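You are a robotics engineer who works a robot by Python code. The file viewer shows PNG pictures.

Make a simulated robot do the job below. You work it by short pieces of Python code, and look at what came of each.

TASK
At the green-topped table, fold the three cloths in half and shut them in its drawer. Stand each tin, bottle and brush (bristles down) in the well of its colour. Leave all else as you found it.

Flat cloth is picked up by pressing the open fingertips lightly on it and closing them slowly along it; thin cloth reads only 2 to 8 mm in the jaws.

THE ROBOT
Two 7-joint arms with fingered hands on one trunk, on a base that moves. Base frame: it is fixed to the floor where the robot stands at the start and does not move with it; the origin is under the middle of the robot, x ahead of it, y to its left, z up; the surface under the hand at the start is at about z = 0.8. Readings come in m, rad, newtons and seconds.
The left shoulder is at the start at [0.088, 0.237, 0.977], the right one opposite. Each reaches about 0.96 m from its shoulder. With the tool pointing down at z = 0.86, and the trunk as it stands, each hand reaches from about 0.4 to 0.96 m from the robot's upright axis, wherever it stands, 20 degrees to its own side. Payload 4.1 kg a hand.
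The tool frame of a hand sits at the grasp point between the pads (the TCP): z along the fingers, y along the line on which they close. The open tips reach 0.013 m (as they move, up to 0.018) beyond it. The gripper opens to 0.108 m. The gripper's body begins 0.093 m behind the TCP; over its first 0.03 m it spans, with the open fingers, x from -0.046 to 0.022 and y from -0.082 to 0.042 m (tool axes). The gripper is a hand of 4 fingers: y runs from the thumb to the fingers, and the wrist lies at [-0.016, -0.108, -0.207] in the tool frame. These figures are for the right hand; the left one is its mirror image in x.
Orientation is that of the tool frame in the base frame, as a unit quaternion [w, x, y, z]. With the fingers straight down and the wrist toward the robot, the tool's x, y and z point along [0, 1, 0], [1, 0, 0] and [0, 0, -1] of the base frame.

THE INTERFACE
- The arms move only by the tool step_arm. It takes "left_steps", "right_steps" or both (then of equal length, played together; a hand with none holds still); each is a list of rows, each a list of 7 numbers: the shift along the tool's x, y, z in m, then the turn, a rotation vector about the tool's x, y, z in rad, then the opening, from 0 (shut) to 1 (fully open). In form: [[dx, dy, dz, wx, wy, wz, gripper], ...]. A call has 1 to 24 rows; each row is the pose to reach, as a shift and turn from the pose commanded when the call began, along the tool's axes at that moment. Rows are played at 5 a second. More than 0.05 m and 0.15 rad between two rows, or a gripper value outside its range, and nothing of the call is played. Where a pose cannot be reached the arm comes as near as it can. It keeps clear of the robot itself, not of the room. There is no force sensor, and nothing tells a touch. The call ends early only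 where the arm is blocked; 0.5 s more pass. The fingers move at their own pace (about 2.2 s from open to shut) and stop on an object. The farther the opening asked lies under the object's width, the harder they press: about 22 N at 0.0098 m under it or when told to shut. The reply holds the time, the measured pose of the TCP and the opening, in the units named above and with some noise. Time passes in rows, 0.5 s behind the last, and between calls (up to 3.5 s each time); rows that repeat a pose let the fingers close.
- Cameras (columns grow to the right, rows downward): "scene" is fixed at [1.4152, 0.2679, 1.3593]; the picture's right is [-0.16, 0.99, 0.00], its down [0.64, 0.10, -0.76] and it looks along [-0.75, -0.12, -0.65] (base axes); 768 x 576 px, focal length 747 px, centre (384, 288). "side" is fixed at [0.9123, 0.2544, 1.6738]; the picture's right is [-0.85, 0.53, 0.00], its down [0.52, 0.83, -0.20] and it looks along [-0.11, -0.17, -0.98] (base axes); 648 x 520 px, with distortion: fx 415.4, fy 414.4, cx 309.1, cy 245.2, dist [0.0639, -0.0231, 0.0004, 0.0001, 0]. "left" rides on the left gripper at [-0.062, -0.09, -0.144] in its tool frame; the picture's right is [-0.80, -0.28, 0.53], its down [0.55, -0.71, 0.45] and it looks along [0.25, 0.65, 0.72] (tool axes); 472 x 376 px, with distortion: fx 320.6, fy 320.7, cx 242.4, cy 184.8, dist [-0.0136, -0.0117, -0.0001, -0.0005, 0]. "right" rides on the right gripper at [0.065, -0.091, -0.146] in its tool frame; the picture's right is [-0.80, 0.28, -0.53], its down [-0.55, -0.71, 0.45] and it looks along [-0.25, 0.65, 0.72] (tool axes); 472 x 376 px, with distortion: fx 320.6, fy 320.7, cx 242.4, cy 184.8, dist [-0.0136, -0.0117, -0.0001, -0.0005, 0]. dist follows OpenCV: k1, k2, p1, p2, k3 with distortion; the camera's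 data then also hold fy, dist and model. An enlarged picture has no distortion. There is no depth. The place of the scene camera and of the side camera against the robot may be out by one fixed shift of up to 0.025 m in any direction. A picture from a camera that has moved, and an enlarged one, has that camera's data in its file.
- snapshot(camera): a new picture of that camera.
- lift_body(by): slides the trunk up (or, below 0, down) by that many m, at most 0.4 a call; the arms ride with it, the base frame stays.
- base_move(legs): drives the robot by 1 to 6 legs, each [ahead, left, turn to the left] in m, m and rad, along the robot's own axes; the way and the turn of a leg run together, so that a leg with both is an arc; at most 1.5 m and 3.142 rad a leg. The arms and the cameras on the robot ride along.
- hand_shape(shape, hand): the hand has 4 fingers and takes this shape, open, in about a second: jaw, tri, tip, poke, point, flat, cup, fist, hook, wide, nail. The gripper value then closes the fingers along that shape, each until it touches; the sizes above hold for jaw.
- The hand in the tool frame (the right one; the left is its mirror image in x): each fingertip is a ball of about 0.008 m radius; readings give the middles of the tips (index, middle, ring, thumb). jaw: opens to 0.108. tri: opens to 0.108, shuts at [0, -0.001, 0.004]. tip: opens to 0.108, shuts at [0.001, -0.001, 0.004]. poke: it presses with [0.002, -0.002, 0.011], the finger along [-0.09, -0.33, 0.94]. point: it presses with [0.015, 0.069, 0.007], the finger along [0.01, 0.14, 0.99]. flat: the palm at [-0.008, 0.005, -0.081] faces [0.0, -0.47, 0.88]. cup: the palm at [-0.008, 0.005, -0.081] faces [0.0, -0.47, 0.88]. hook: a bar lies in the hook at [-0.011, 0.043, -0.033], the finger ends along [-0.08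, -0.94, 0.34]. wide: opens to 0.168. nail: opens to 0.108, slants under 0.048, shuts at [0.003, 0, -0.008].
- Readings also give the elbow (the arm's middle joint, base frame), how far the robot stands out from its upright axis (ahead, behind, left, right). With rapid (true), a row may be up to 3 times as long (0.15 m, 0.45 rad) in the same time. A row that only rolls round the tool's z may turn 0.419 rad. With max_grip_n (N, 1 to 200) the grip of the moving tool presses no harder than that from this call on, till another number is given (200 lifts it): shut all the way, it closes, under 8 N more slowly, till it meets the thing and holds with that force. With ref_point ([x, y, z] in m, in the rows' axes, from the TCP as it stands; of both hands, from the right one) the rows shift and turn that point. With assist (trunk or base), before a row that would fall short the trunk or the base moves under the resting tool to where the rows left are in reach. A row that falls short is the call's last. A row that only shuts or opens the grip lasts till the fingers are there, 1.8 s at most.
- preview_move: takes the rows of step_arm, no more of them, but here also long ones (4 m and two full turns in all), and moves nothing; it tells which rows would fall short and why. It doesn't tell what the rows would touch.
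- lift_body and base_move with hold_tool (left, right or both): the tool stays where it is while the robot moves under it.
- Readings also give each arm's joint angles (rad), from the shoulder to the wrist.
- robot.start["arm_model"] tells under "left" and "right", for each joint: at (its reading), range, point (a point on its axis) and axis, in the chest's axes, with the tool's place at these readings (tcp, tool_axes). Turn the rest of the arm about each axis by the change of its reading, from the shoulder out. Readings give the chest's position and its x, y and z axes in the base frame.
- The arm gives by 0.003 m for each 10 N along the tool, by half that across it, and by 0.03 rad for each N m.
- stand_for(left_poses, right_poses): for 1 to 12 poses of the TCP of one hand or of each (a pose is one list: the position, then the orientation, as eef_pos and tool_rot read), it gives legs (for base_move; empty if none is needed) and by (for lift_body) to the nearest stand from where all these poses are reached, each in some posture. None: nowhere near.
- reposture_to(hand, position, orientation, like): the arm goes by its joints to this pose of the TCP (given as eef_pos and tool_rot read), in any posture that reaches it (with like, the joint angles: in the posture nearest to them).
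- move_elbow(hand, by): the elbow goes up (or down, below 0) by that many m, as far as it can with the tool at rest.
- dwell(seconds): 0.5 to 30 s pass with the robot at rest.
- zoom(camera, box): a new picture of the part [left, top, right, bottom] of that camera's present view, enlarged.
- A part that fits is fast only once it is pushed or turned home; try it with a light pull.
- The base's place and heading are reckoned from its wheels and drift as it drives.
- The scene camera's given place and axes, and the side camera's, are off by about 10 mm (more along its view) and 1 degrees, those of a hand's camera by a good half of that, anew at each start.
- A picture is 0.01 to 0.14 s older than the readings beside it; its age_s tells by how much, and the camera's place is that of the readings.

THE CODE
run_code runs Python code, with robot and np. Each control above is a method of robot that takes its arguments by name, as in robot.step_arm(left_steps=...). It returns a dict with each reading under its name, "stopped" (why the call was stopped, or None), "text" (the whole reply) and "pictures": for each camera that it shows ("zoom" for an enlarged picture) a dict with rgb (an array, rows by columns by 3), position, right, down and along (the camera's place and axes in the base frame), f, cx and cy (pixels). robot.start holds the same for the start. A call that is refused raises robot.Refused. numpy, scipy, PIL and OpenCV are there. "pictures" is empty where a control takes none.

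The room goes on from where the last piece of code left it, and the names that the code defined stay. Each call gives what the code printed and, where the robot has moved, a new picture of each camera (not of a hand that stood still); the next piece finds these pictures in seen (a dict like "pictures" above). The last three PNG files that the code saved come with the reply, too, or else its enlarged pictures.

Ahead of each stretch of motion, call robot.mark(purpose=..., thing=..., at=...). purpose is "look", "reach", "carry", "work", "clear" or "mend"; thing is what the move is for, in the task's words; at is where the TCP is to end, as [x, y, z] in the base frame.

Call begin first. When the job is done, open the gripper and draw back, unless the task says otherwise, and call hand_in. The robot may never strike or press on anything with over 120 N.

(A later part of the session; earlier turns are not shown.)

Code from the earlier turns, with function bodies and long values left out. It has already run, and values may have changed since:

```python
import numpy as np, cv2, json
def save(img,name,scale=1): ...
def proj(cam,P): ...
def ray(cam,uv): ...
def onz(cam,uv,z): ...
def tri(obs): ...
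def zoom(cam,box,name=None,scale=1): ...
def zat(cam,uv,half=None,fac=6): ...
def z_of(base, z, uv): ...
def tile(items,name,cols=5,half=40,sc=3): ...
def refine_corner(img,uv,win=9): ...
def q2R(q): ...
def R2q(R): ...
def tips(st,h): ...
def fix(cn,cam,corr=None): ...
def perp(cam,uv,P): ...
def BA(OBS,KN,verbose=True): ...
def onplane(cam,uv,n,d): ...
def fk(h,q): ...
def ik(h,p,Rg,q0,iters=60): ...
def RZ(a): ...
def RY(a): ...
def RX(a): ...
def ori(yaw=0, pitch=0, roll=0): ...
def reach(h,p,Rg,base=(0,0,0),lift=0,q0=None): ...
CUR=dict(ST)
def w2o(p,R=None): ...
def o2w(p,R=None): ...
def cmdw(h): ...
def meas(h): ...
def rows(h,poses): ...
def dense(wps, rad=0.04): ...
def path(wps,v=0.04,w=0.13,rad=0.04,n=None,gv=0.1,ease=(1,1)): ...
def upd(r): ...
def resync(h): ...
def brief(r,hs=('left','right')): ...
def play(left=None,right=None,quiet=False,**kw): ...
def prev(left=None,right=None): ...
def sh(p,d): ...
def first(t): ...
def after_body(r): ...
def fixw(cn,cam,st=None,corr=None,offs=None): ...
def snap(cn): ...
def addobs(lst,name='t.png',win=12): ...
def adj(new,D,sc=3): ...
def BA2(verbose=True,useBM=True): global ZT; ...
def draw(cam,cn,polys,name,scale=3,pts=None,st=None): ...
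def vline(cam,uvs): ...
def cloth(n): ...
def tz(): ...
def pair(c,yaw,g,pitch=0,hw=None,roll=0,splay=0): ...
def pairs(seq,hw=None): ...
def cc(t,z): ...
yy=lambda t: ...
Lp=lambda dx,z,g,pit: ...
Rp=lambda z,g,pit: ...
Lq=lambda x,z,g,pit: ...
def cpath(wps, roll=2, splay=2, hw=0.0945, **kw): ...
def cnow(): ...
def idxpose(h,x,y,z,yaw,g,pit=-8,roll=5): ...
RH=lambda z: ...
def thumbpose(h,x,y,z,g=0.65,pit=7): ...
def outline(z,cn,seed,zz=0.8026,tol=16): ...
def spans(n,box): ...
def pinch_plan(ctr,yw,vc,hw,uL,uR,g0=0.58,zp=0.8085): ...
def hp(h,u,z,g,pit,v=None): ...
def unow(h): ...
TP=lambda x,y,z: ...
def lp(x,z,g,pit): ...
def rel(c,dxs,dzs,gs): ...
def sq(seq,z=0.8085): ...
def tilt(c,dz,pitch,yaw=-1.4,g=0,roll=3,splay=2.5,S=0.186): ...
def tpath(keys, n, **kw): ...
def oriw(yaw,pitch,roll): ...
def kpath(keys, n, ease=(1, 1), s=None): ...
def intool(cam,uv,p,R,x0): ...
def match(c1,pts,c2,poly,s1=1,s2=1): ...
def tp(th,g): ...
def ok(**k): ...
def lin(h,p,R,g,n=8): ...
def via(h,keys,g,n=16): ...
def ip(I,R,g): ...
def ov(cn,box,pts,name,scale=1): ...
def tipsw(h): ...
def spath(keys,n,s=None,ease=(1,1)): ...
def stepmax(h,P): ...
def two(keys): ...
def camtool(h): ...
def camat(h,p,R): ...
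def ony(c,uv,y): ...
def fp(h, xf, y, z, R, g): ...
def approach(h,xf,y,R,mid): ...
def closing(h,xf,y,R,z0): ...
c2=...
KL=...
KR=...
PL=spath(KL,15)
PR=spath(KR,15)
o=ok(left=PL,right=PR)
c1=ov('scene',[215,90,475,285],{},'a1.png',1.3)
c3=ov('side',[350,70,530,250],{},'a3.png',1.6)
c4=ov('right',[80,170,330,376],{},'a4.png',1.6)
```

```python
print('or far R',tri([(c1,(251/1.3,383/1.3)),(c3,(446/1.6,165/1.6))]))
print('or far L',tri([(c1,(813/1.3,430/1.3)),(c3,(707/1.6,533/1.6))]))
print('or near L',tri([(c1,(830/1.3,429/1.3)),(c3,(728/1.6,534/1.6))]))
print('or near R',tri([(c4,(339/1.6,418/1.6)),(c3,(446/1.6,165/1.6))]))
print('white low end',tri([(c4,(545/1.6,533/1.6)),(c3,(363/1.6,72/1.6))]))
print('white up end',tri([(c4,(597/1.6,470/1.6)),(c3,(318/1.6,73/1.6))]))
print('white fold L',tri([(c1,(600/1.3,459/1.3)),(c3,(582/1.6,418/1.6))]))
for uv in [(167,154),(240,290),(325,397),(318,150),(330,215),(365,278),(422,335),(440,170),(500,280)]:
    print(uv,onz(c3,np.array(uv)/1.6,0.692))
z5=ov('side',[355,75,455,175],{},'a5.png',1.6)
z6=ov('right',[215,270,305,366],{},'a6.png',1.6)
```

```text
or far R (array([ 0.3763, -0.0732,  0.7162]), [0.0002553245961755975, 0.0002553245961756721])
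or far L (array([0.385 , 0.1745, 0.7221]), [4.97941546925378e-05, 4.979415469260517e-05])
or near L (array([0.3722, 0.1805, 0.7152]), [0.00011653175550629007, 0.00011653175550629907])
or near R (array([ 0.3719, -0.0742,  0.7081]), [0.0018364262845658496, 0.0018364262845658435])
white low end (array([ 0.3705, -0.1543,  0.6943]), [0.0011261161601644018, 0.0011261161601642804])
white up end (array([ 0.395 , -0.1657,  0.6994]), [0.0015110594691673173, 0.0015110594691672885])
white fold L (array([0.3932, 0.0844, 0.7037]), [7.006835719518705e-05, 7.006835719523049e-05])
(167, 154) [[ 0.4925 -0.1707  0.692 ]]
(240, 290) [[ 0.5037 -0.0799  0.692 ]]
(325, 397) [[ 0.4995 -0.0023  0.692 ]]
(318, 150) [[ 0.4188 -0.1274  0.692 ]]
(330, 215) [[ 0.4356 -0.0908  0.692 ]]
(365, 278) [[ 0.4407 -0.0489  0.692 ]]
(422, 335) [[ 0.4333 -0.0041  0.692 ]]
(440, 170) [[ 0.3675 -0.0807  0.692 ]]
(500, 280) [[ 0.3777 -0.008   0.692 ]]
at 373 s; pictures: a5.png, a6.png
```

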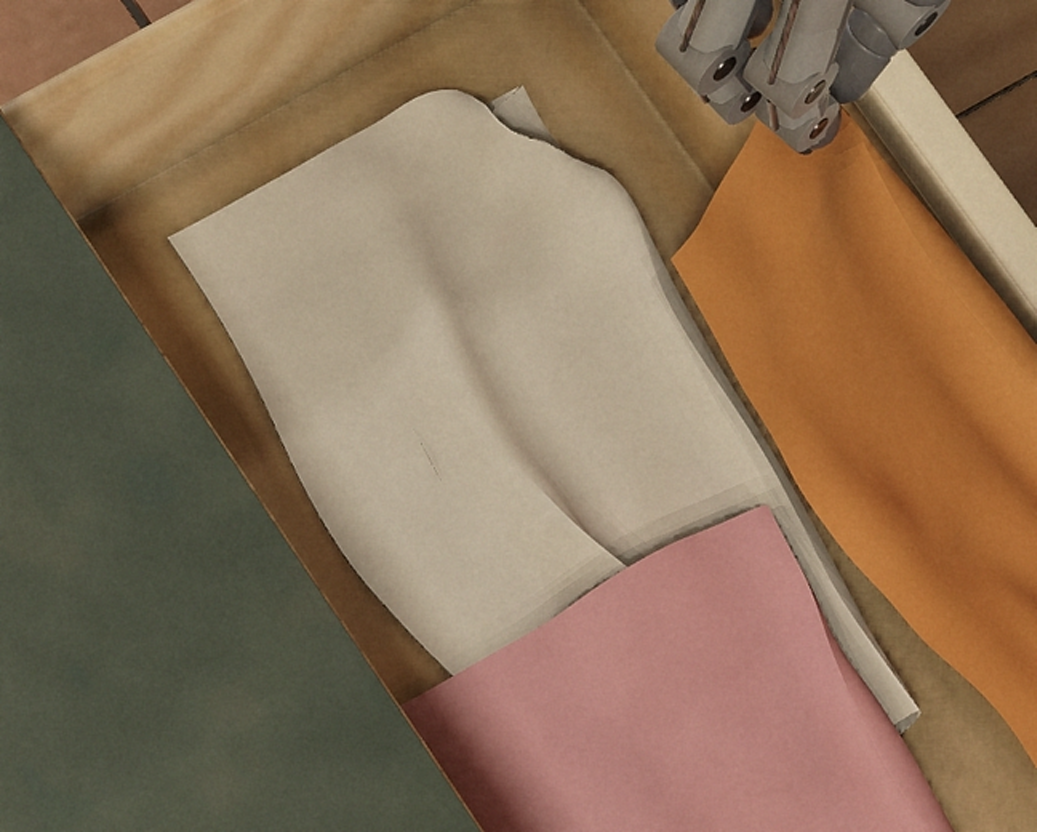

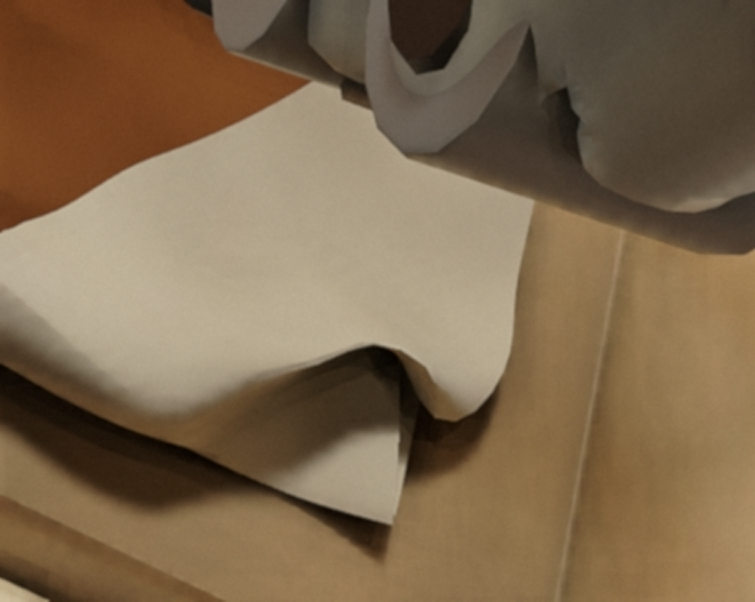

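```python
def hands(keys,yl,yr,dxl=0.002,dzl=0.0):
    # keys: x,z,dy,pitch,roll,g
    KL=[cmdw('left')];KR=[cmdw('right')]
    for x,z,dy,pt,rl,g in keys:
        KL.append(((x+dxl,yl+dy,z+dzl),oriw(-1,pt,-rl),g));KR.append(((x-dxl,yr+dy,z),oriw(-1,pt,rl),g))
    return KL,KR
def away(x0,zs,L=0.122,pt=0,rl=5):
    return [(x0,zs+L+0.012,0,pt,rl,0),(x0+0.06,zs+L-0.014,0,pt,rl,0),(x0+0.088,zs+L-0.034,0,pt,rl,0),(x0+0.122,zs+0.059,0,pt,rl,0),(x0+0.15,zs+0.022,0,pt,rl,0)]
def letgo(h,back='thumb',g1=0.28,up=0.05,dx=0.0):
    p,R,_=cmdw(h);s=-1 if back=='thumb' else 1
    return [(p+s*R[:,1]*0.054*g*0.6+[dx*z/up,0,z],R,g) for g,z in ((0.08,0),(0.16,0.001),(0.23,0.005),(g1,0.016),(g1,0.034),(g1,up))]
yl,yr=0.072,-0.137
KL,KR=hands([(0.44,0.915,0.05,0,5,0)]+away(0.55,0.80),yl,yr,dzl=-0.003)
s=[0,5,10,13,15,18,21.5]
PL=spath(KL,23,s=s);PR=spath(KR,23,s=s)
o=ok(left=PL,right=PR);print(o,stepmax('left',PL))
if o=='OK':
    robot.mark(purpose='mend',thing='orange cloth',at=[0.702,0.072,0.819])
    r=play(left=PL,right=PR)
    c3=ov('side',[310,100,450,220],{},'a3.png',1.3)
```

```text
OK (np.float64(0.028), 0.0)
t 378.6 stopped None base [-0.096, 0.1903, 0.004] chest z 1.1378
  left [0.7025 0.0721 0.8199] err [0.0005 0.0001 0.0009] rot err [-0.001 -0.003 -0.003] w 0.0 elbow [0.377, 0.353, 1.156] q [1.649, 0.182, -1.944, 1.084, 1.162, -0.756, 1.63]
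  right [ 0.697  -0.1373  0.822 ] err [-0.001  -0.0003 -0.    ] rot err [ 0.003 -0.002 -0.003] w 0.007 elbow [0.276, -0.288, 1.036] q [0.918, 0.911, -0.716, 1.122, -2.066, 0.969, -2.787]
at 379 s; pictures: scene, right, left, side, a3.png
```

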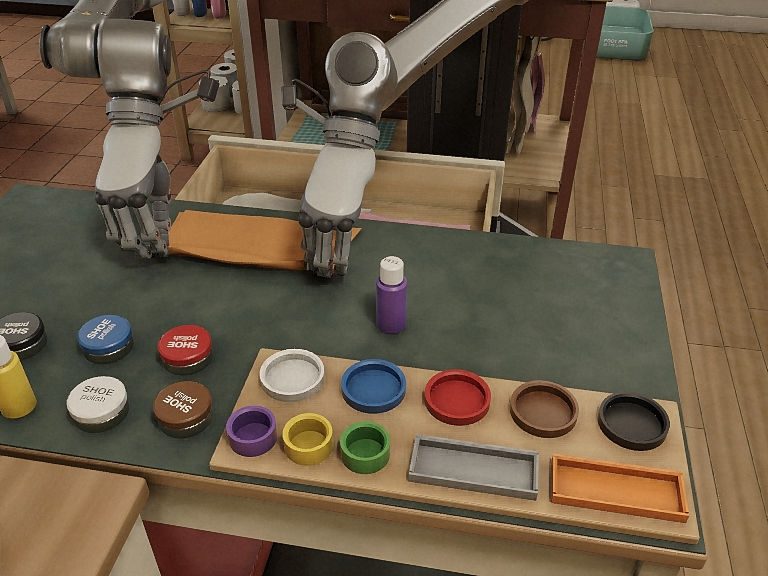

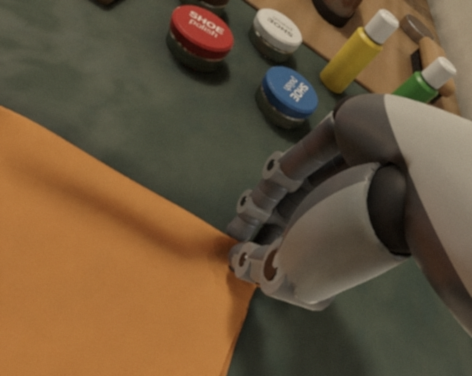

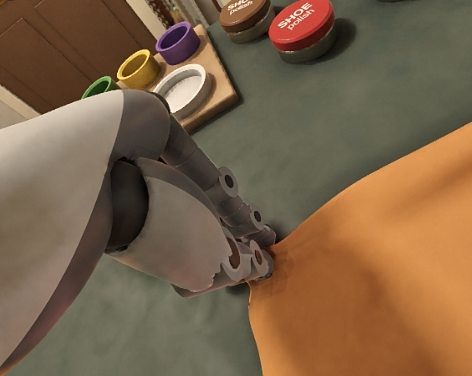

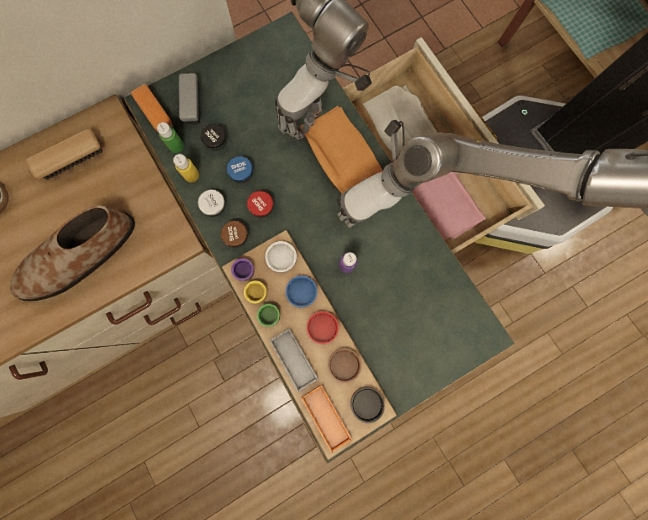

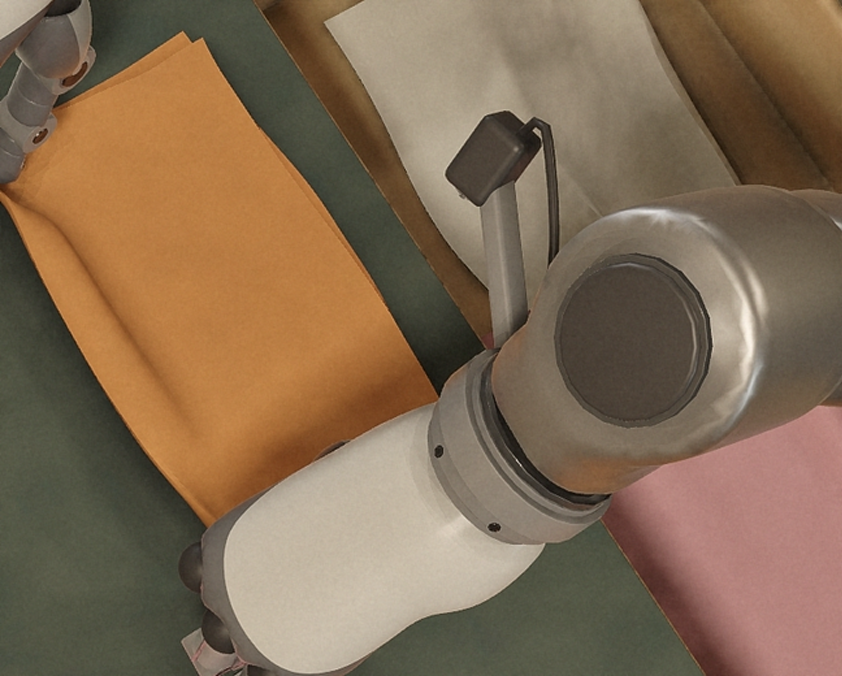

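```python
cs=fixw('scene',zoom('scene',[215,90,475,285]));cd=fixw('side',zoom('side',[350,70,530,250]))
print('pink fold R',tri([(cs,(421/1.3,445/1.3)),(cd,(499/1.6,304/1.6))]))
print('pink fold L',tri([(cs,(980/1.3,520/1.3)),(cd,(733/1.6,686/1.6))]))
match(cs,[(470,448),(540,464),(610,476),(690,497),(800,505),(900,516)],cd,[(499,304),(520,345),(543,390),(580,450),(615,510),(655,572),(700,642),(733,686)],1.3,1.6)
for uv in [(499,304),(520,345),(543,390),(580,450),(615,510),(655,572),(700,642),(733,686),(422,337),(325,397)]:
    print(uv,onz(cd,np.array(uv)/1.6,0.70))
```

```text
pink fold R (array([0.3918, 0.0058, 0.702 ]), [0.00010734327105678992, 0.0001073432710568194])
pink fold L (array([0.4138, 0.2484, 0.7034]), [0.00020884202402409805, 0.0002088420240241196])
(470, 448) [0.3978 0.0286 0.7066] 0.0002
(540, 464) [0.4019 0.0601 0.7043] 0.0003
(610, 476) [0.4035 0.0905 0.7023] 0.0002
(690, 497) [0.4034 0.1247 0.6952] 0.0003
(800, 505) [0.4094 0.1725 0.7001] 0.0
(900, 516) [0.4126 0.2147 0.7011] 0.0004
(499, 304) [[0.3908 0.0054 0.7   ]]
(520, 345) [[0.395  0.0313 0.7   ]]
(543, 390) [[0.3997 0.0594 0.7   ]]
(580, 450) [[0.403  0.0983 0.7   ]]
(615, 510) [[0.4071 0.1362 0.7   ]]
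(655, 572) [[0.4096 0.1758 0.7   ]]
(700, 642) [[0.4124 0.2199 0.7   ]]
(733, 686) [[0.4121 0.2486 0.7   ]]
(422, 337) [[ 0.4379 -0.0011  0.7   ]]
(325, 397) [[ 0.5028 -0.0003  0.7   ]]
at 379 s; pictures: 767_zoom.png, 768_zoom.png
```

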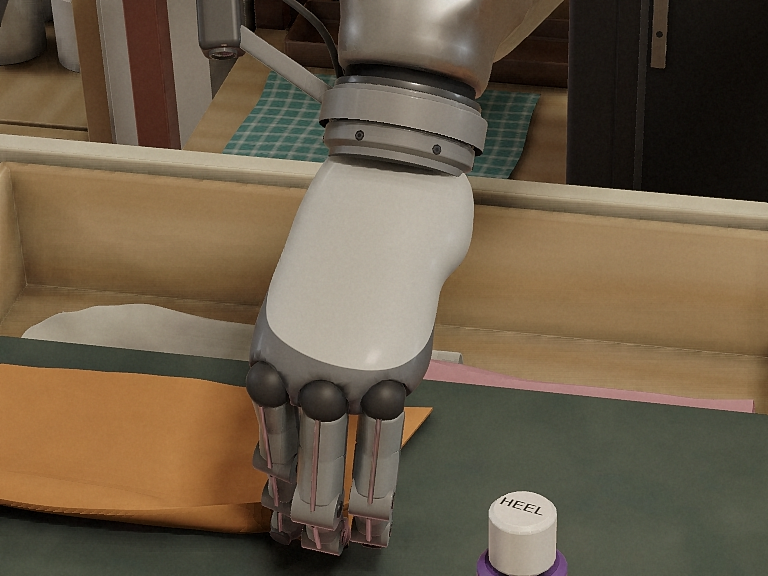

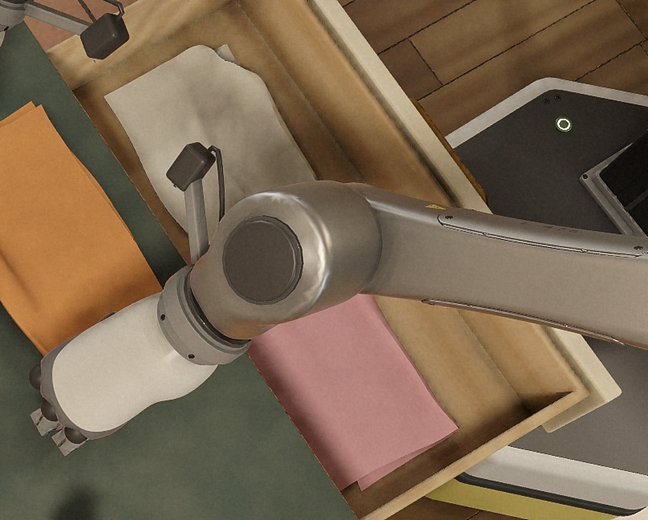

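```python
def tp(xt,y,z,R,g):
    # pose with the thumb ball's line fixed at xt
    return (np.array([xt,y,z])+R[:,1]*(0.009+0.054*g),R,g)
GL=letgo('left',g1=0.3,up=0.04);GR=letgo('right',g1=0.3,up=0.04)
RL=oriw(-3,1,0);RR=oriw(-5,-2,0)
xl,yl,zl=0.400,0.214,0.6995
xr,yr,zr=0.385,0.024,0.7055
PL=GL[:-1]+spath([GL[-2],((0.64,0.10,0.875),oriw(-1,0,-4),0.3),((0.50,0.19,0.85),oriw(-2,0,-1),0.3),tp(xl,yl,0.76,RL,0.31),tp(xl,yl,zl,RL,0.31)],19,s=[0,3,7.5,11.5,16],ease=(0,1))
PR=GR[:-1]+spath([GR[-2],((0.635,-0.105,0.877),oriw(-1,0,4),0.3),((0.49,-0.005,0.85),oriw(-3,-1,1),0.3),tp(xr,yr,0.765,RR,0.30),tp(xr,yr,zr,RR,0.30)],19,s=[0,3,7.5,11.5,16],ease=(0,1))
o=ok(left=PL,right=PR);print(o,stepmax('left',PL),stepmax('right',PR),len(PL))
if o=='OK':
    robot.mark(purpose='mend',thing='pink cloth',at=[float(x) for x in PL[-1][0]])
    r=play(left=PL,right=PR)
    print(tipsw('left'),tipsw('right'))
    c2=ov('left',[170,170,370,330],{},'a2.png',1.5)
    c4=ov('right',[110,170,310,330],{},'a4.png',1.5)
    c1=ov('scene',[130,170,390,300],{},'a1.png',1.3)
```

```text
OK (np.float64(0.038), 0.013) (np.float64(0.04), 0.016) 24
t 384.5 stopped None base [-0.096, 0.1903, 0.004] chest z 1.1383
  left [0.4254 0.2145 0.7004] err [-0.0003  0.0018  0.0004] rot err [-0.001 -0.002 -0.002] w 0.031 elbow [0.375, 0.499, 1.117] q [1.464, 0.508, -2.187, 2.084, 0.337, -1.248, 2.393]
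  right [0.4082 0.0235 0.705 ] err [-0.0018  0.0017  0.0003] rot err [ 0.002 -0.001  0.   ] w 0.0326 elbow [0.212, -0.301, 0.954] q [0.641, 0.888, -0.97, 2.117, -2.716, 1.45, -1.831]
[[0.4488 0.2044 0.6971]
 [0.4496 0.2235 0.6964]
 [0.4515 0.2399 0.7009]
 [0.4006 0.2178 0.696 ]] [[ 0.4328  0.0299  0.7007]
 [ 0.4308  0.0117  0.7003]
 [ 0.4292 -0.0065  0.7045]
 [ 0.383   0.0236  0.7029]]
at 385 s; pictures: scene, right, left, side, a2.png, a4.png, a1.png
```

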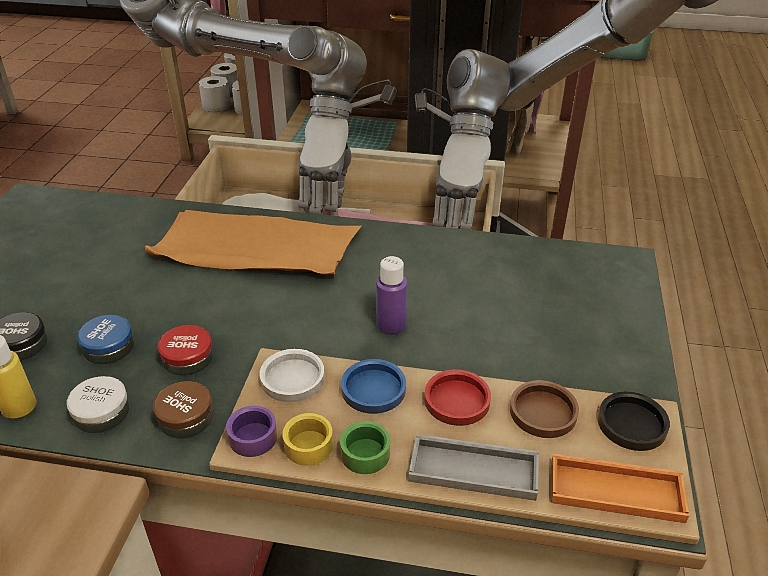

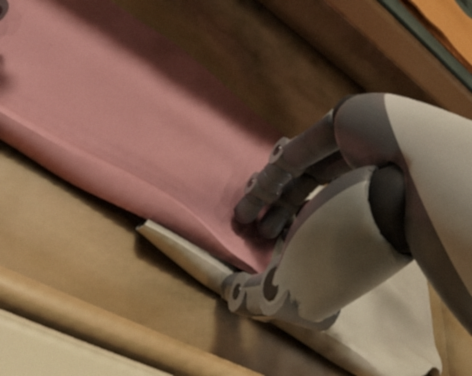

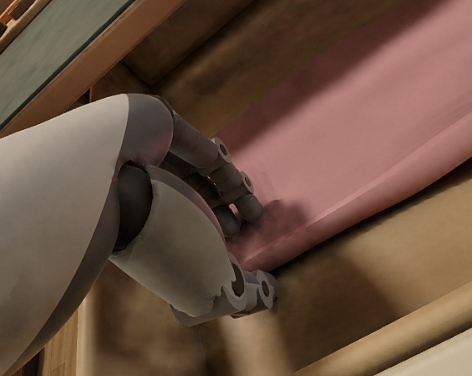

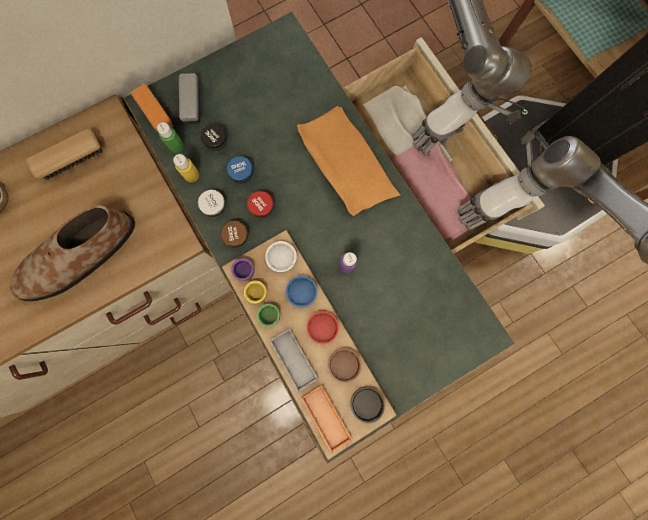

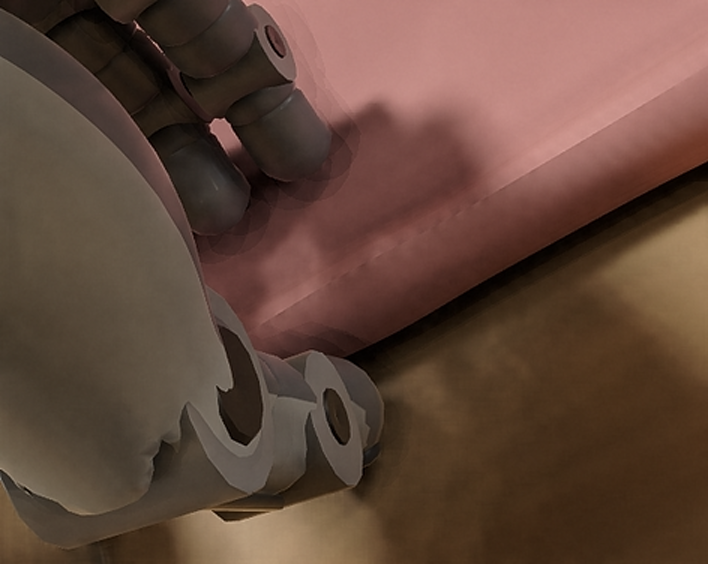

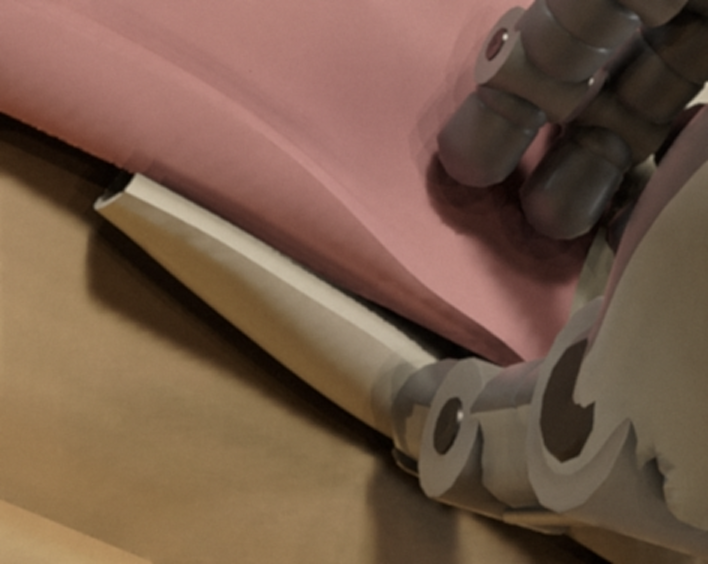

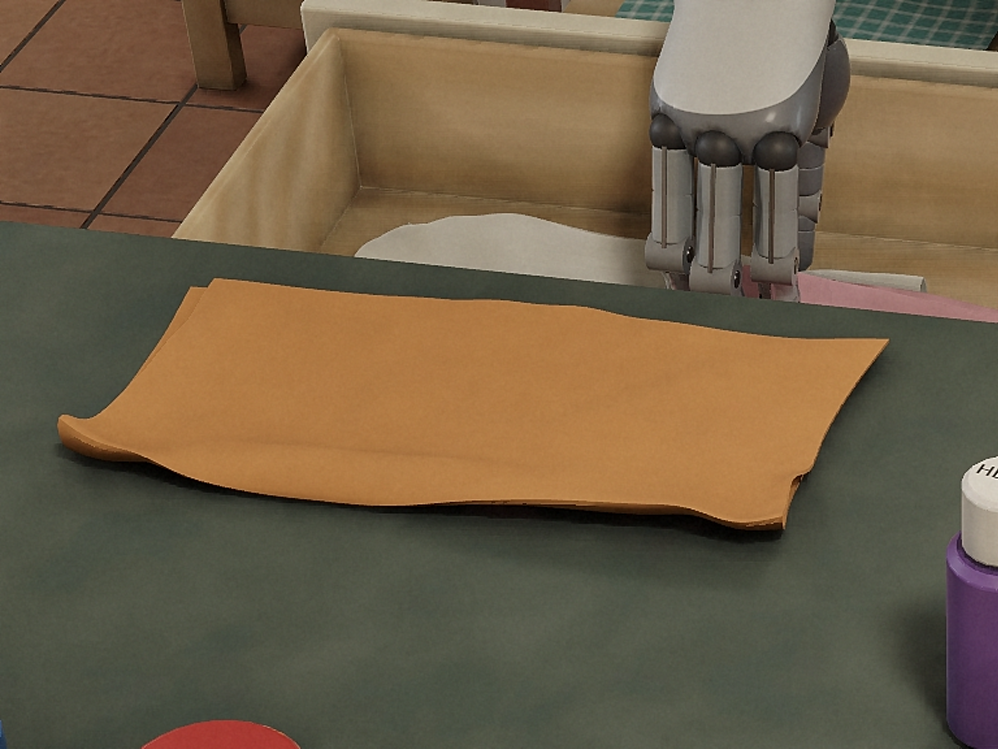

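```python
gs=(0.30,0.26,0.215,0.17,0.125,0.08,0.04,0,0,0)
CL=[tp(xl,yl,zl-0.001+dz,RL,g) for g,dz in zip(gs,(0,0,0,0,0.0003,0.001,0.0015,0.002,0.002,0.002))]
CR=[tp(xr+dx,yr+0.001,zr+dz,oriw(-5,pt,0),g) for g,dx,dz,pt in zip((0.28,0.235,0.19,0.15,0.11,0.07,0.035,0,0,0),(0.003,0.006,0.008,0.008,0.008,0.008,0.008,0.008,0.008,0.008),(0.002,0.0035,0.004,0.004,0.004,0.004,0.0045,0.005,0.005,0.005),(-5,-7,-8,-8,-8,-7,-6,-5,-5,-5))]
UL=spath([CL[-1],(CL[-1][0]+[0.0,0,0.036],oriw(-3,0,-2),0)],5);UR=spath([CR[-1],(CR[-1][0]+[0.0,0,0.030],oriw(-5,-2,2),0)],5)
o=ok(left=CL+UL,right=CR+UR);print(o)
if o=='OK':
    r=play(left=CL+UL,right=CR+UR)
    print(CUR['left_fingertips'],CUR['right_fingertips'])
    c2=ov('left',[150,120,472,376],{},'a2.png',1.5)
    c4=ov('right',[30,120,352,376],{},'a4.png',1.5)
    c3=ov('side',[350,80,530,250],{},'a3.png',1.3)
```

```text
OK
t 388.0 stopped None base [-0.096, 0.1903, 0.004] chest z 1.138
  left [0.4091 0.2149 0.7361] err [ 0.0001  0.0013 -0.0006] rot err [ 0.005  0.    -0.002] w 0.0 elbow [0.37, 0.524, 1.126] q [1.459, 0.583, -2.103, 2.203, 0.358, -1.304, 2.34]
  right [0.4006 0.0251 0.74  ] err [-0.0014  0.0009  0.0002] rot err [0.001 0.003 0.002] w 0.0 elbow [0.215, -0.311, 0.972] q [0.67, 0.93, -0.932, 2.192, -2.639, 1.484, -1.806]
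[[-0.009, 0.0043, 0.0044], [0.009, 0.0032, 0.0052], [0.0265, -0.0004, -0.0003], [-0.0007, -0.0097, 0.0039]] [[0.0089, 0.0021, 0.0042], [-0.0097, 0.0038, 0.0054], [-0.0283, 0.0037, -0.0003], [0.0011, -0.0077, 0.0043]]
at 389 s; pictures: scene, right, left, side, a2.png, a4.png, a3.png
```

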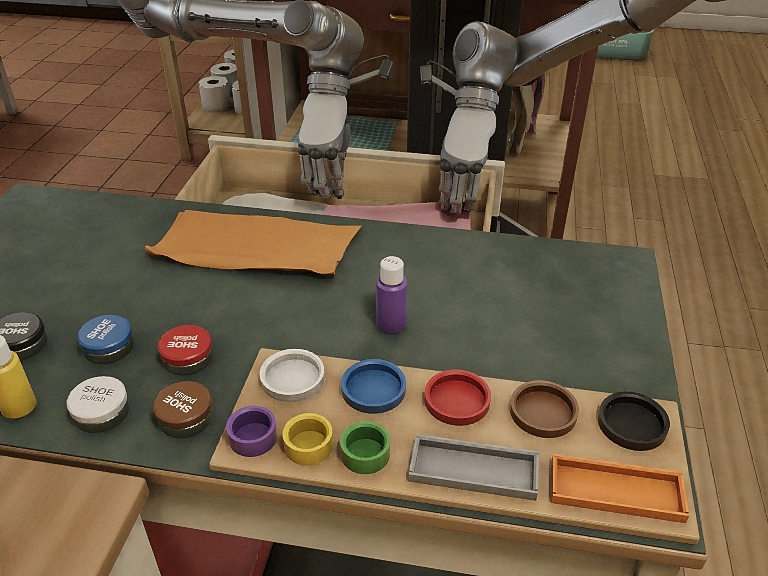

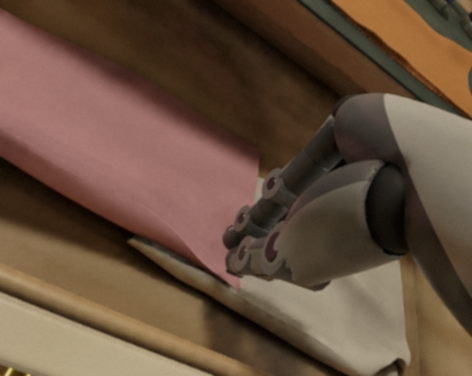

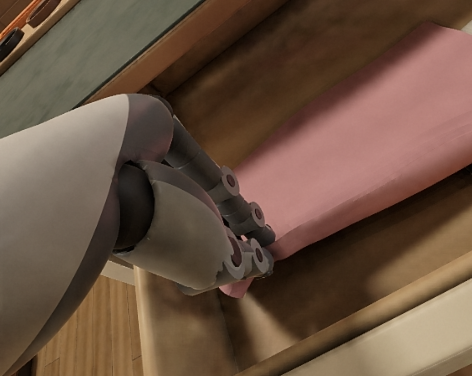

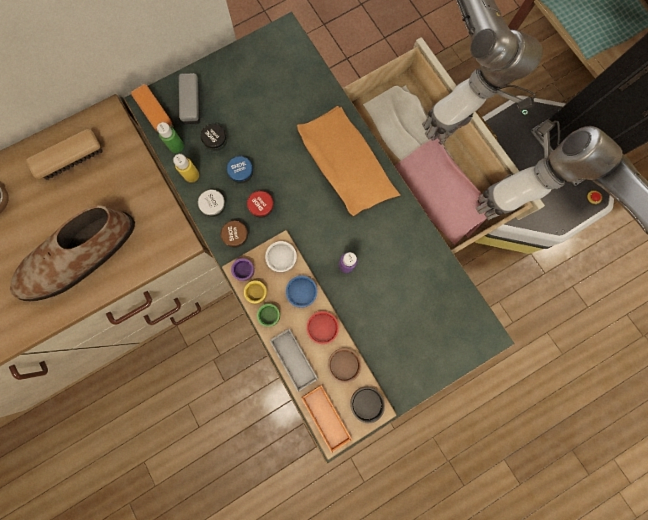

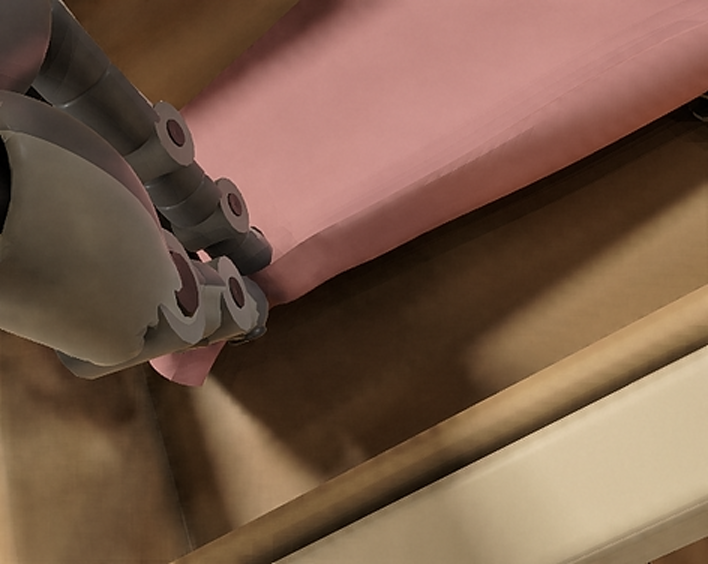

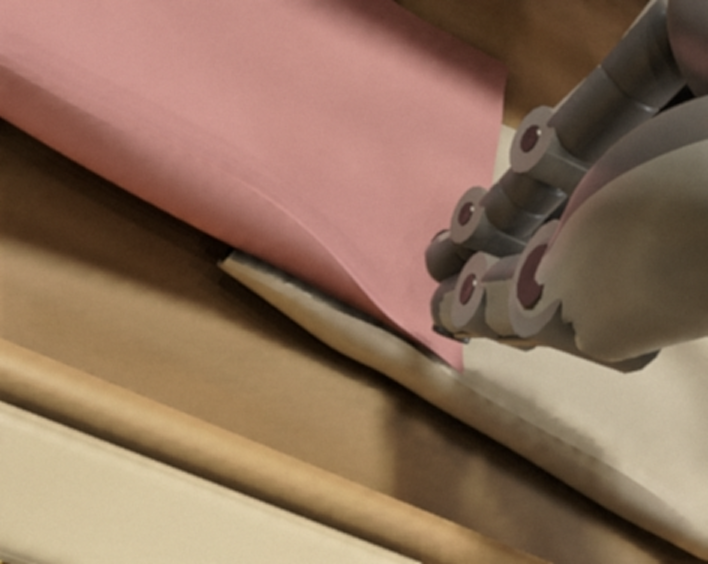

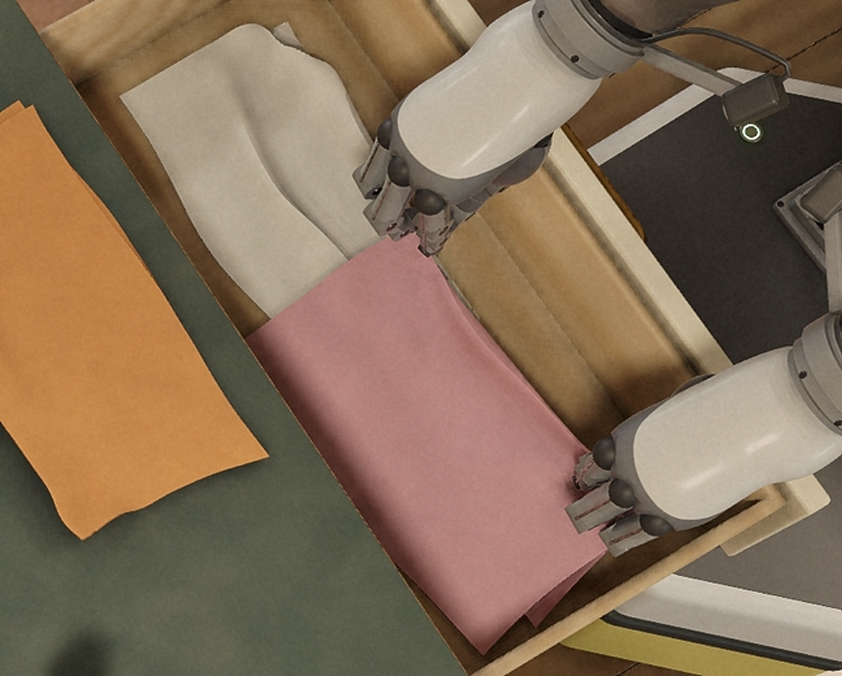

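```python
print('top L',onz(c3,np.array((486,655))/1.3,0.688),'under L',onz(c3,np.array((536,628))/1.3,0.688))
for uv in [(250,337),(300,300),(350,260),(385,237)]:
    print('side R',onz(c3,np.array(uv)/1.3,0.697))
for uv in [(463,372),(420,340),(370,297),(250,255),(120,190),(505,65),(485,185)]:
    print('by right cam',uv,onz(c4,np.array(uv)/1.5,0.70))
for uv in [(220,264),(330,345),(430,400),(560,480)]:
    print('white fold',uv,onz(c4,np.array(uv)/1.5,0.694))
print(tipsw('left'),tipsw('right'))
```

```text
top L [[0.508  0.2631 0.688 ]] under L [[0.4719 0.2656 0.688 ]]
side R [[0.5174 0.0167 0.697 ]]
side R [[0.4764 0.0129 0.697 ]]
side R [[0.4337 0.0073 0.697 ]]
side R [[0.4056 0.0063 0.697 ]]
by right cam (463, 372) [[0.3905 0.0046 0.7   ]]
by right cam (420, 340) [[0.3941 0.0213 0.7   ]]
by right cam (370, 297) [[0.3999 0.0409 0.7   ]]
by right cam (250, 255) [[0.3961 0.0786 0.7   ]]
by right cam (120, 190) [[0.3975 0.1173 0.7   ]]
by right cam (505, 65) [[0.5159 0.0194 0.7   ]]
by right cam (485, 185) [[0.4574 0.0139 0.7   ]]
white fold (220, 264) [[0.3924 0.0845 0.694 ]]
white fold (330, 345) [[0.3838 0.0458 0.694 ]]
white fold (430, 400) [[0.3806 0.0103 0.694 ]]
white fold (560, 480) [[ 0.3736 -0.0407  0.694 ]]
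[[0.4129 0.2055 0.7319]
 [0.4128 0.2235 0.7306]
 [0.4101 0.2414 0.7356]
 [0.3994 0.2146 0.7322]] [[ 0.4033  0.034   0.736 ]
 [ 0.4033  0.0153  0.7341]
 [ 0.4018 -0.0034  0.7392]
 [ 0.3928  0.027   0.736 ]]
at 389 s; pictures: none, as the robot has not moved
```

```python
RL=oriw(-2,0,0);RR=oriw(-5,-1,0)
xl,yl=0.380,0.213
xr,yr=0.390,0.027
A=[tp(0.396,yl,0.728,RL,0),tp(0.388,yl,0.716,RL,0),tp(0.382,yl,0.707,RL,0),tp(xl,yl,0.705,RL,0.1),tp(xl,yl,0.706,RL,0.2),tp(xl,yl,0.706,RL,0.28),tp(xl,yl,0.704,RL,0.33),tp(xl,yl,0.699,RL,0.33),tp(xl,yl,0.697,RL,0.33),tp(xl,yl,0.697,RL,0.33)]
B=[tp(xr+0.002,yr,z,RR,g) for z,g in ((0.738,0.06),(0.734,0.14),(0.728,0.22),(0.721,0.28),(0.714,0.31),(0.708,0.31))]+[tp(xr,yr,z,RR,0.31) for z in (0.704,0.7015,0.7005,0.7005)]
o=ok(left=A,right=B);print(o)
if o=='OK':
    robot.mark(purpose='mend',thing='pink cloth',at=[float(x) for x in A[-1][0]])
    r=play(left=A,right=B)
    print(tipsw('left'),tipsw('right'))
    c2=ov('left',[170,170,370,330],{},'a2.png',1.5)
    c4=ov('right',[110,170,310,330],{},'a4.png',1.5)
    c3=ov('side',[350,80,530,250],{},'a3.png',1.3)
```

```text
OK
t 393.5 stopped None base [-0.096, 0.1903, 0.004] chest z 1.1381
  left [0.4061 0.2131 0.6998] err [-0.0007  0.001   0.0028] rot err [-0.004 -0.01  -0.003] w 0.0368 elbow [0.371, 0.507, 1.098] q [1.41, 0.517, -2.14, 2.122, 0.333, -1.321, 2.372]
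  right [0.4141 0.0261 0.703 ] err [-0.0016  0.0014  0.0029] rot err [ 0.003 -0.006  0.   ] w 0.0336 elbow [0.215, -0.299, 0.955] q [0.651, 0.883, -0.99, 2.105, -2.74, 1.436, -1.815]
[[0.4309 0.2033 0.6957]
 [0.4333 0.2222 0.6956]
 [0.4329 0.2405 0.7004]
 [0.38   0.2161 0.6961]] [[ 0.4383  0.0323  0.699 ]
 [ 0.4373  0.0142  0.6979]
 [ 0.437  -0.0042  0.7032]
 [ 0.3882  0.0261  0.6998]]
at 393 s; pictures: scene, right, left, side, a2.png, a4.png, a3.png
```

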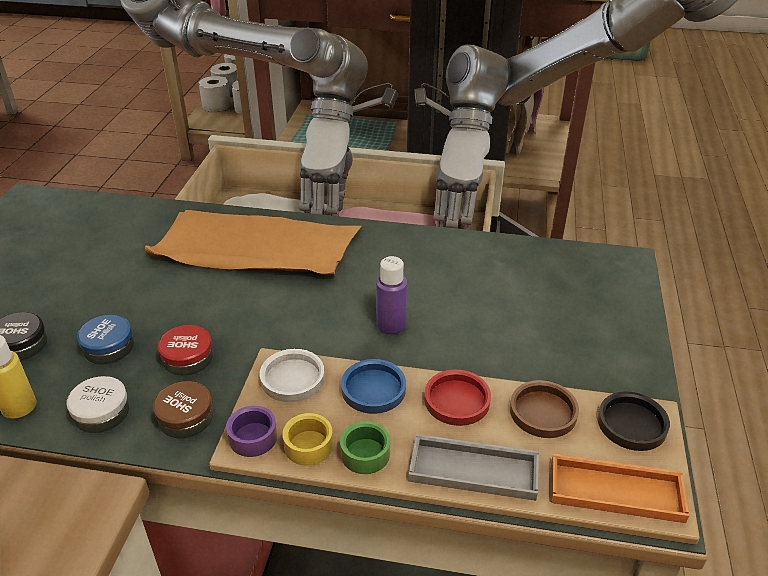

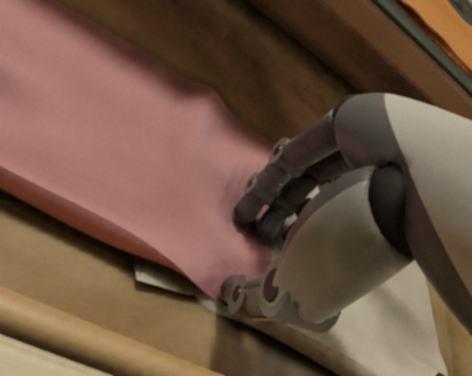

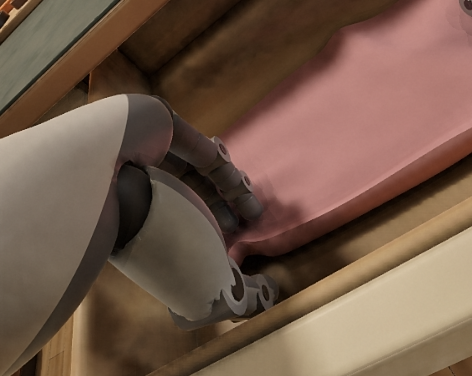

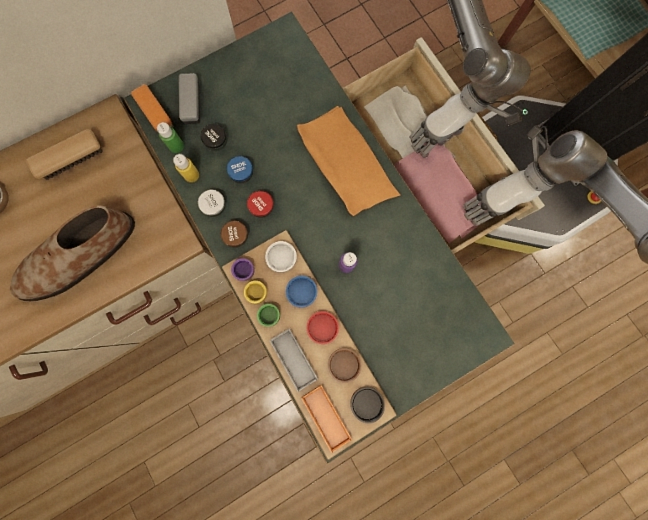

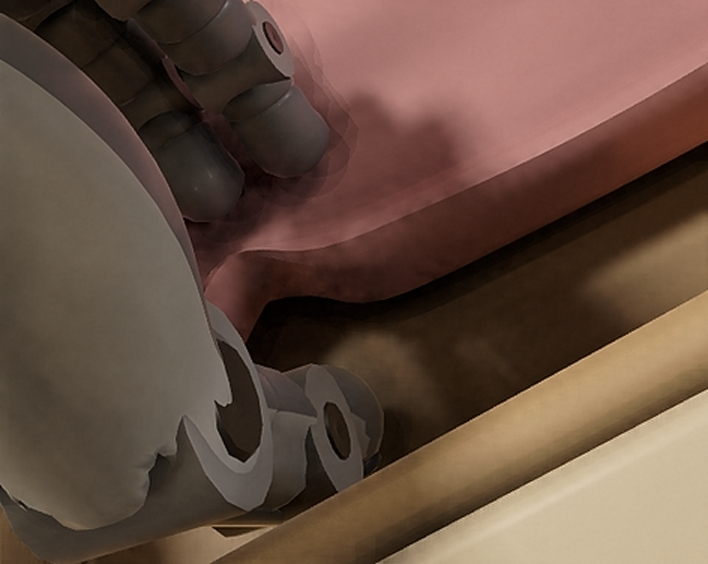

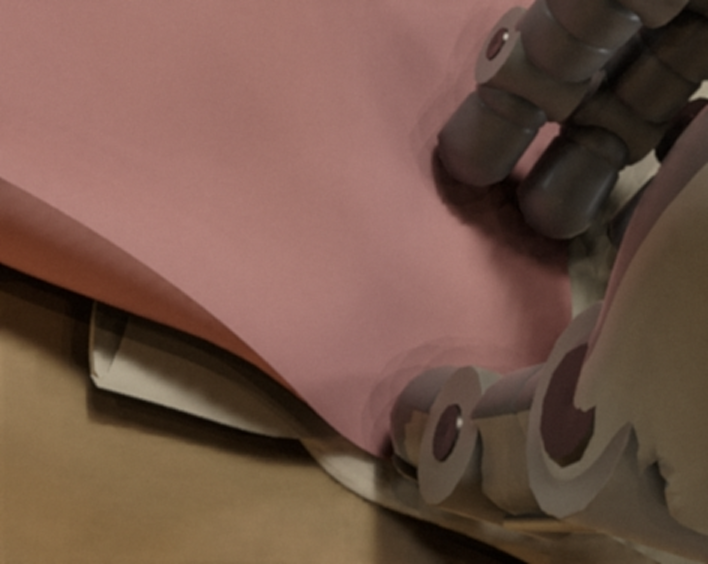

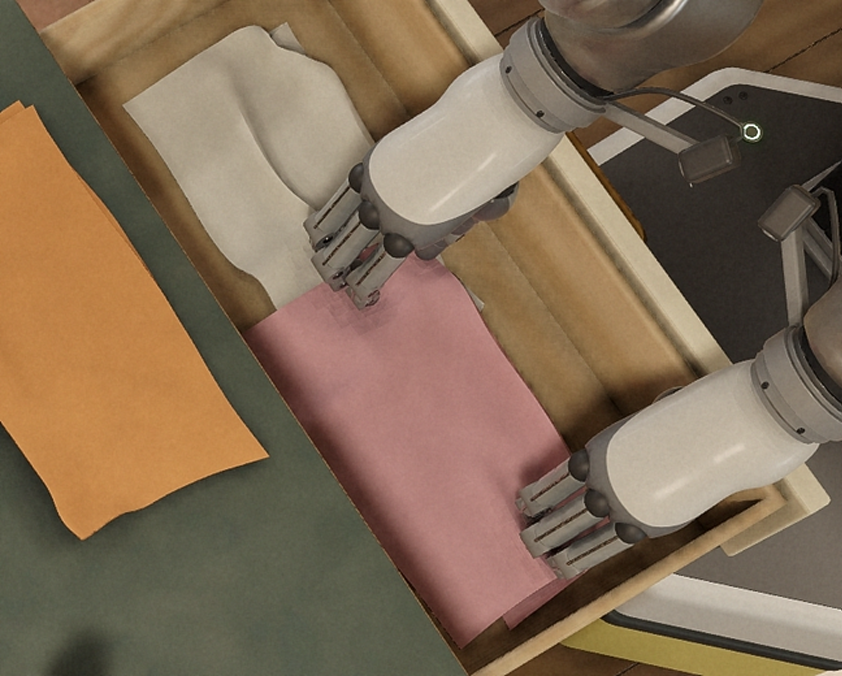

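```python
dzs=(0.0005,0.0007,0.0007,0.0007,0.001,0.0015,0.002,0.003,0.003,0.003)
CL=[tp(xl+dx,yl,0.697+dz,RL,g) for g,dz,dx in zip((0.29,0.245,0.2,0.155,0.11,0.07,0.03,0,0,0),dzs,(0,0,0,0.0005,0.001,0.002,0.003,0.004,0.004,0.004))]
CR=[tp(xr,yr,0.7005+dz,RR,g) for g,dz in zip((0.28,0.235,0.19,0.15,0.11,0.07,0.03,0,0,0),dzs)]
UL=spath([CL[-1],(CL[-1][0]+[0.006,0,0.034],oriw(-3,0,-2),0)],5);UR=spath([CR[-1],(CR[-1][0]+[0.004,0,0.031],oriw(-3,0,2),0)],5)
o=ok(left=CL+UL,right=CR+UR);print(o)
if o=='OK':
    r=play(left=CL+UL,right=CR+UR)
    print(CUR['left_fingertips'],CUR['right_fingertips'])
    c2=ov('left',[150,120,472,376],{},'a2.png',1.5)
    c4=ov('right',[30,120,352,376],{},'a4.png',1.5)
    c3=ov('side',[350,80,530,250],{},'a3.png',1.3)
```

```text
OK
t 397.1 stopped None base [-0.096, 0.1903, 0.004] chest z 1.1375
  left [0.3991 0.2139 0.734 ] err [ 0.0001  0.0013 -0.    ] rot err [0.005 0.    0.002] w 0.0 elbow [0.37, 0.5211, 1.122] q [1.456, 0.572, -2.112, 2.22, 0.353, -1.328, 2.363]
  right [0.4016 0.0275 0.7345] err [-0.0014  0.0013  0.0001] rot err [ 0.    -0.001 -0.005] w 0.0077 elbow [0.211, -0.312, 0.968] q [0.654, 0.93, -0.948, 2.204, -2.695, 1.456, -1.812]
[[-0.0091, 0.0051, 0.005], [0.0099, 0.0053, 0.0051], [0.0267, 0.0015, 0.0014], [-0.0003, -0.0077, 0.0041]] [[0.0093, 0.0093, 0.0031], [-0.01, 0.0108, 0.0033], [-0.0272, 0.0068, -0.0002], [0.0004, -0.0075, 0.0015]]
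at 397 s; pictures: scene, right, left, side, a2.png, a4.png, a3.png
```

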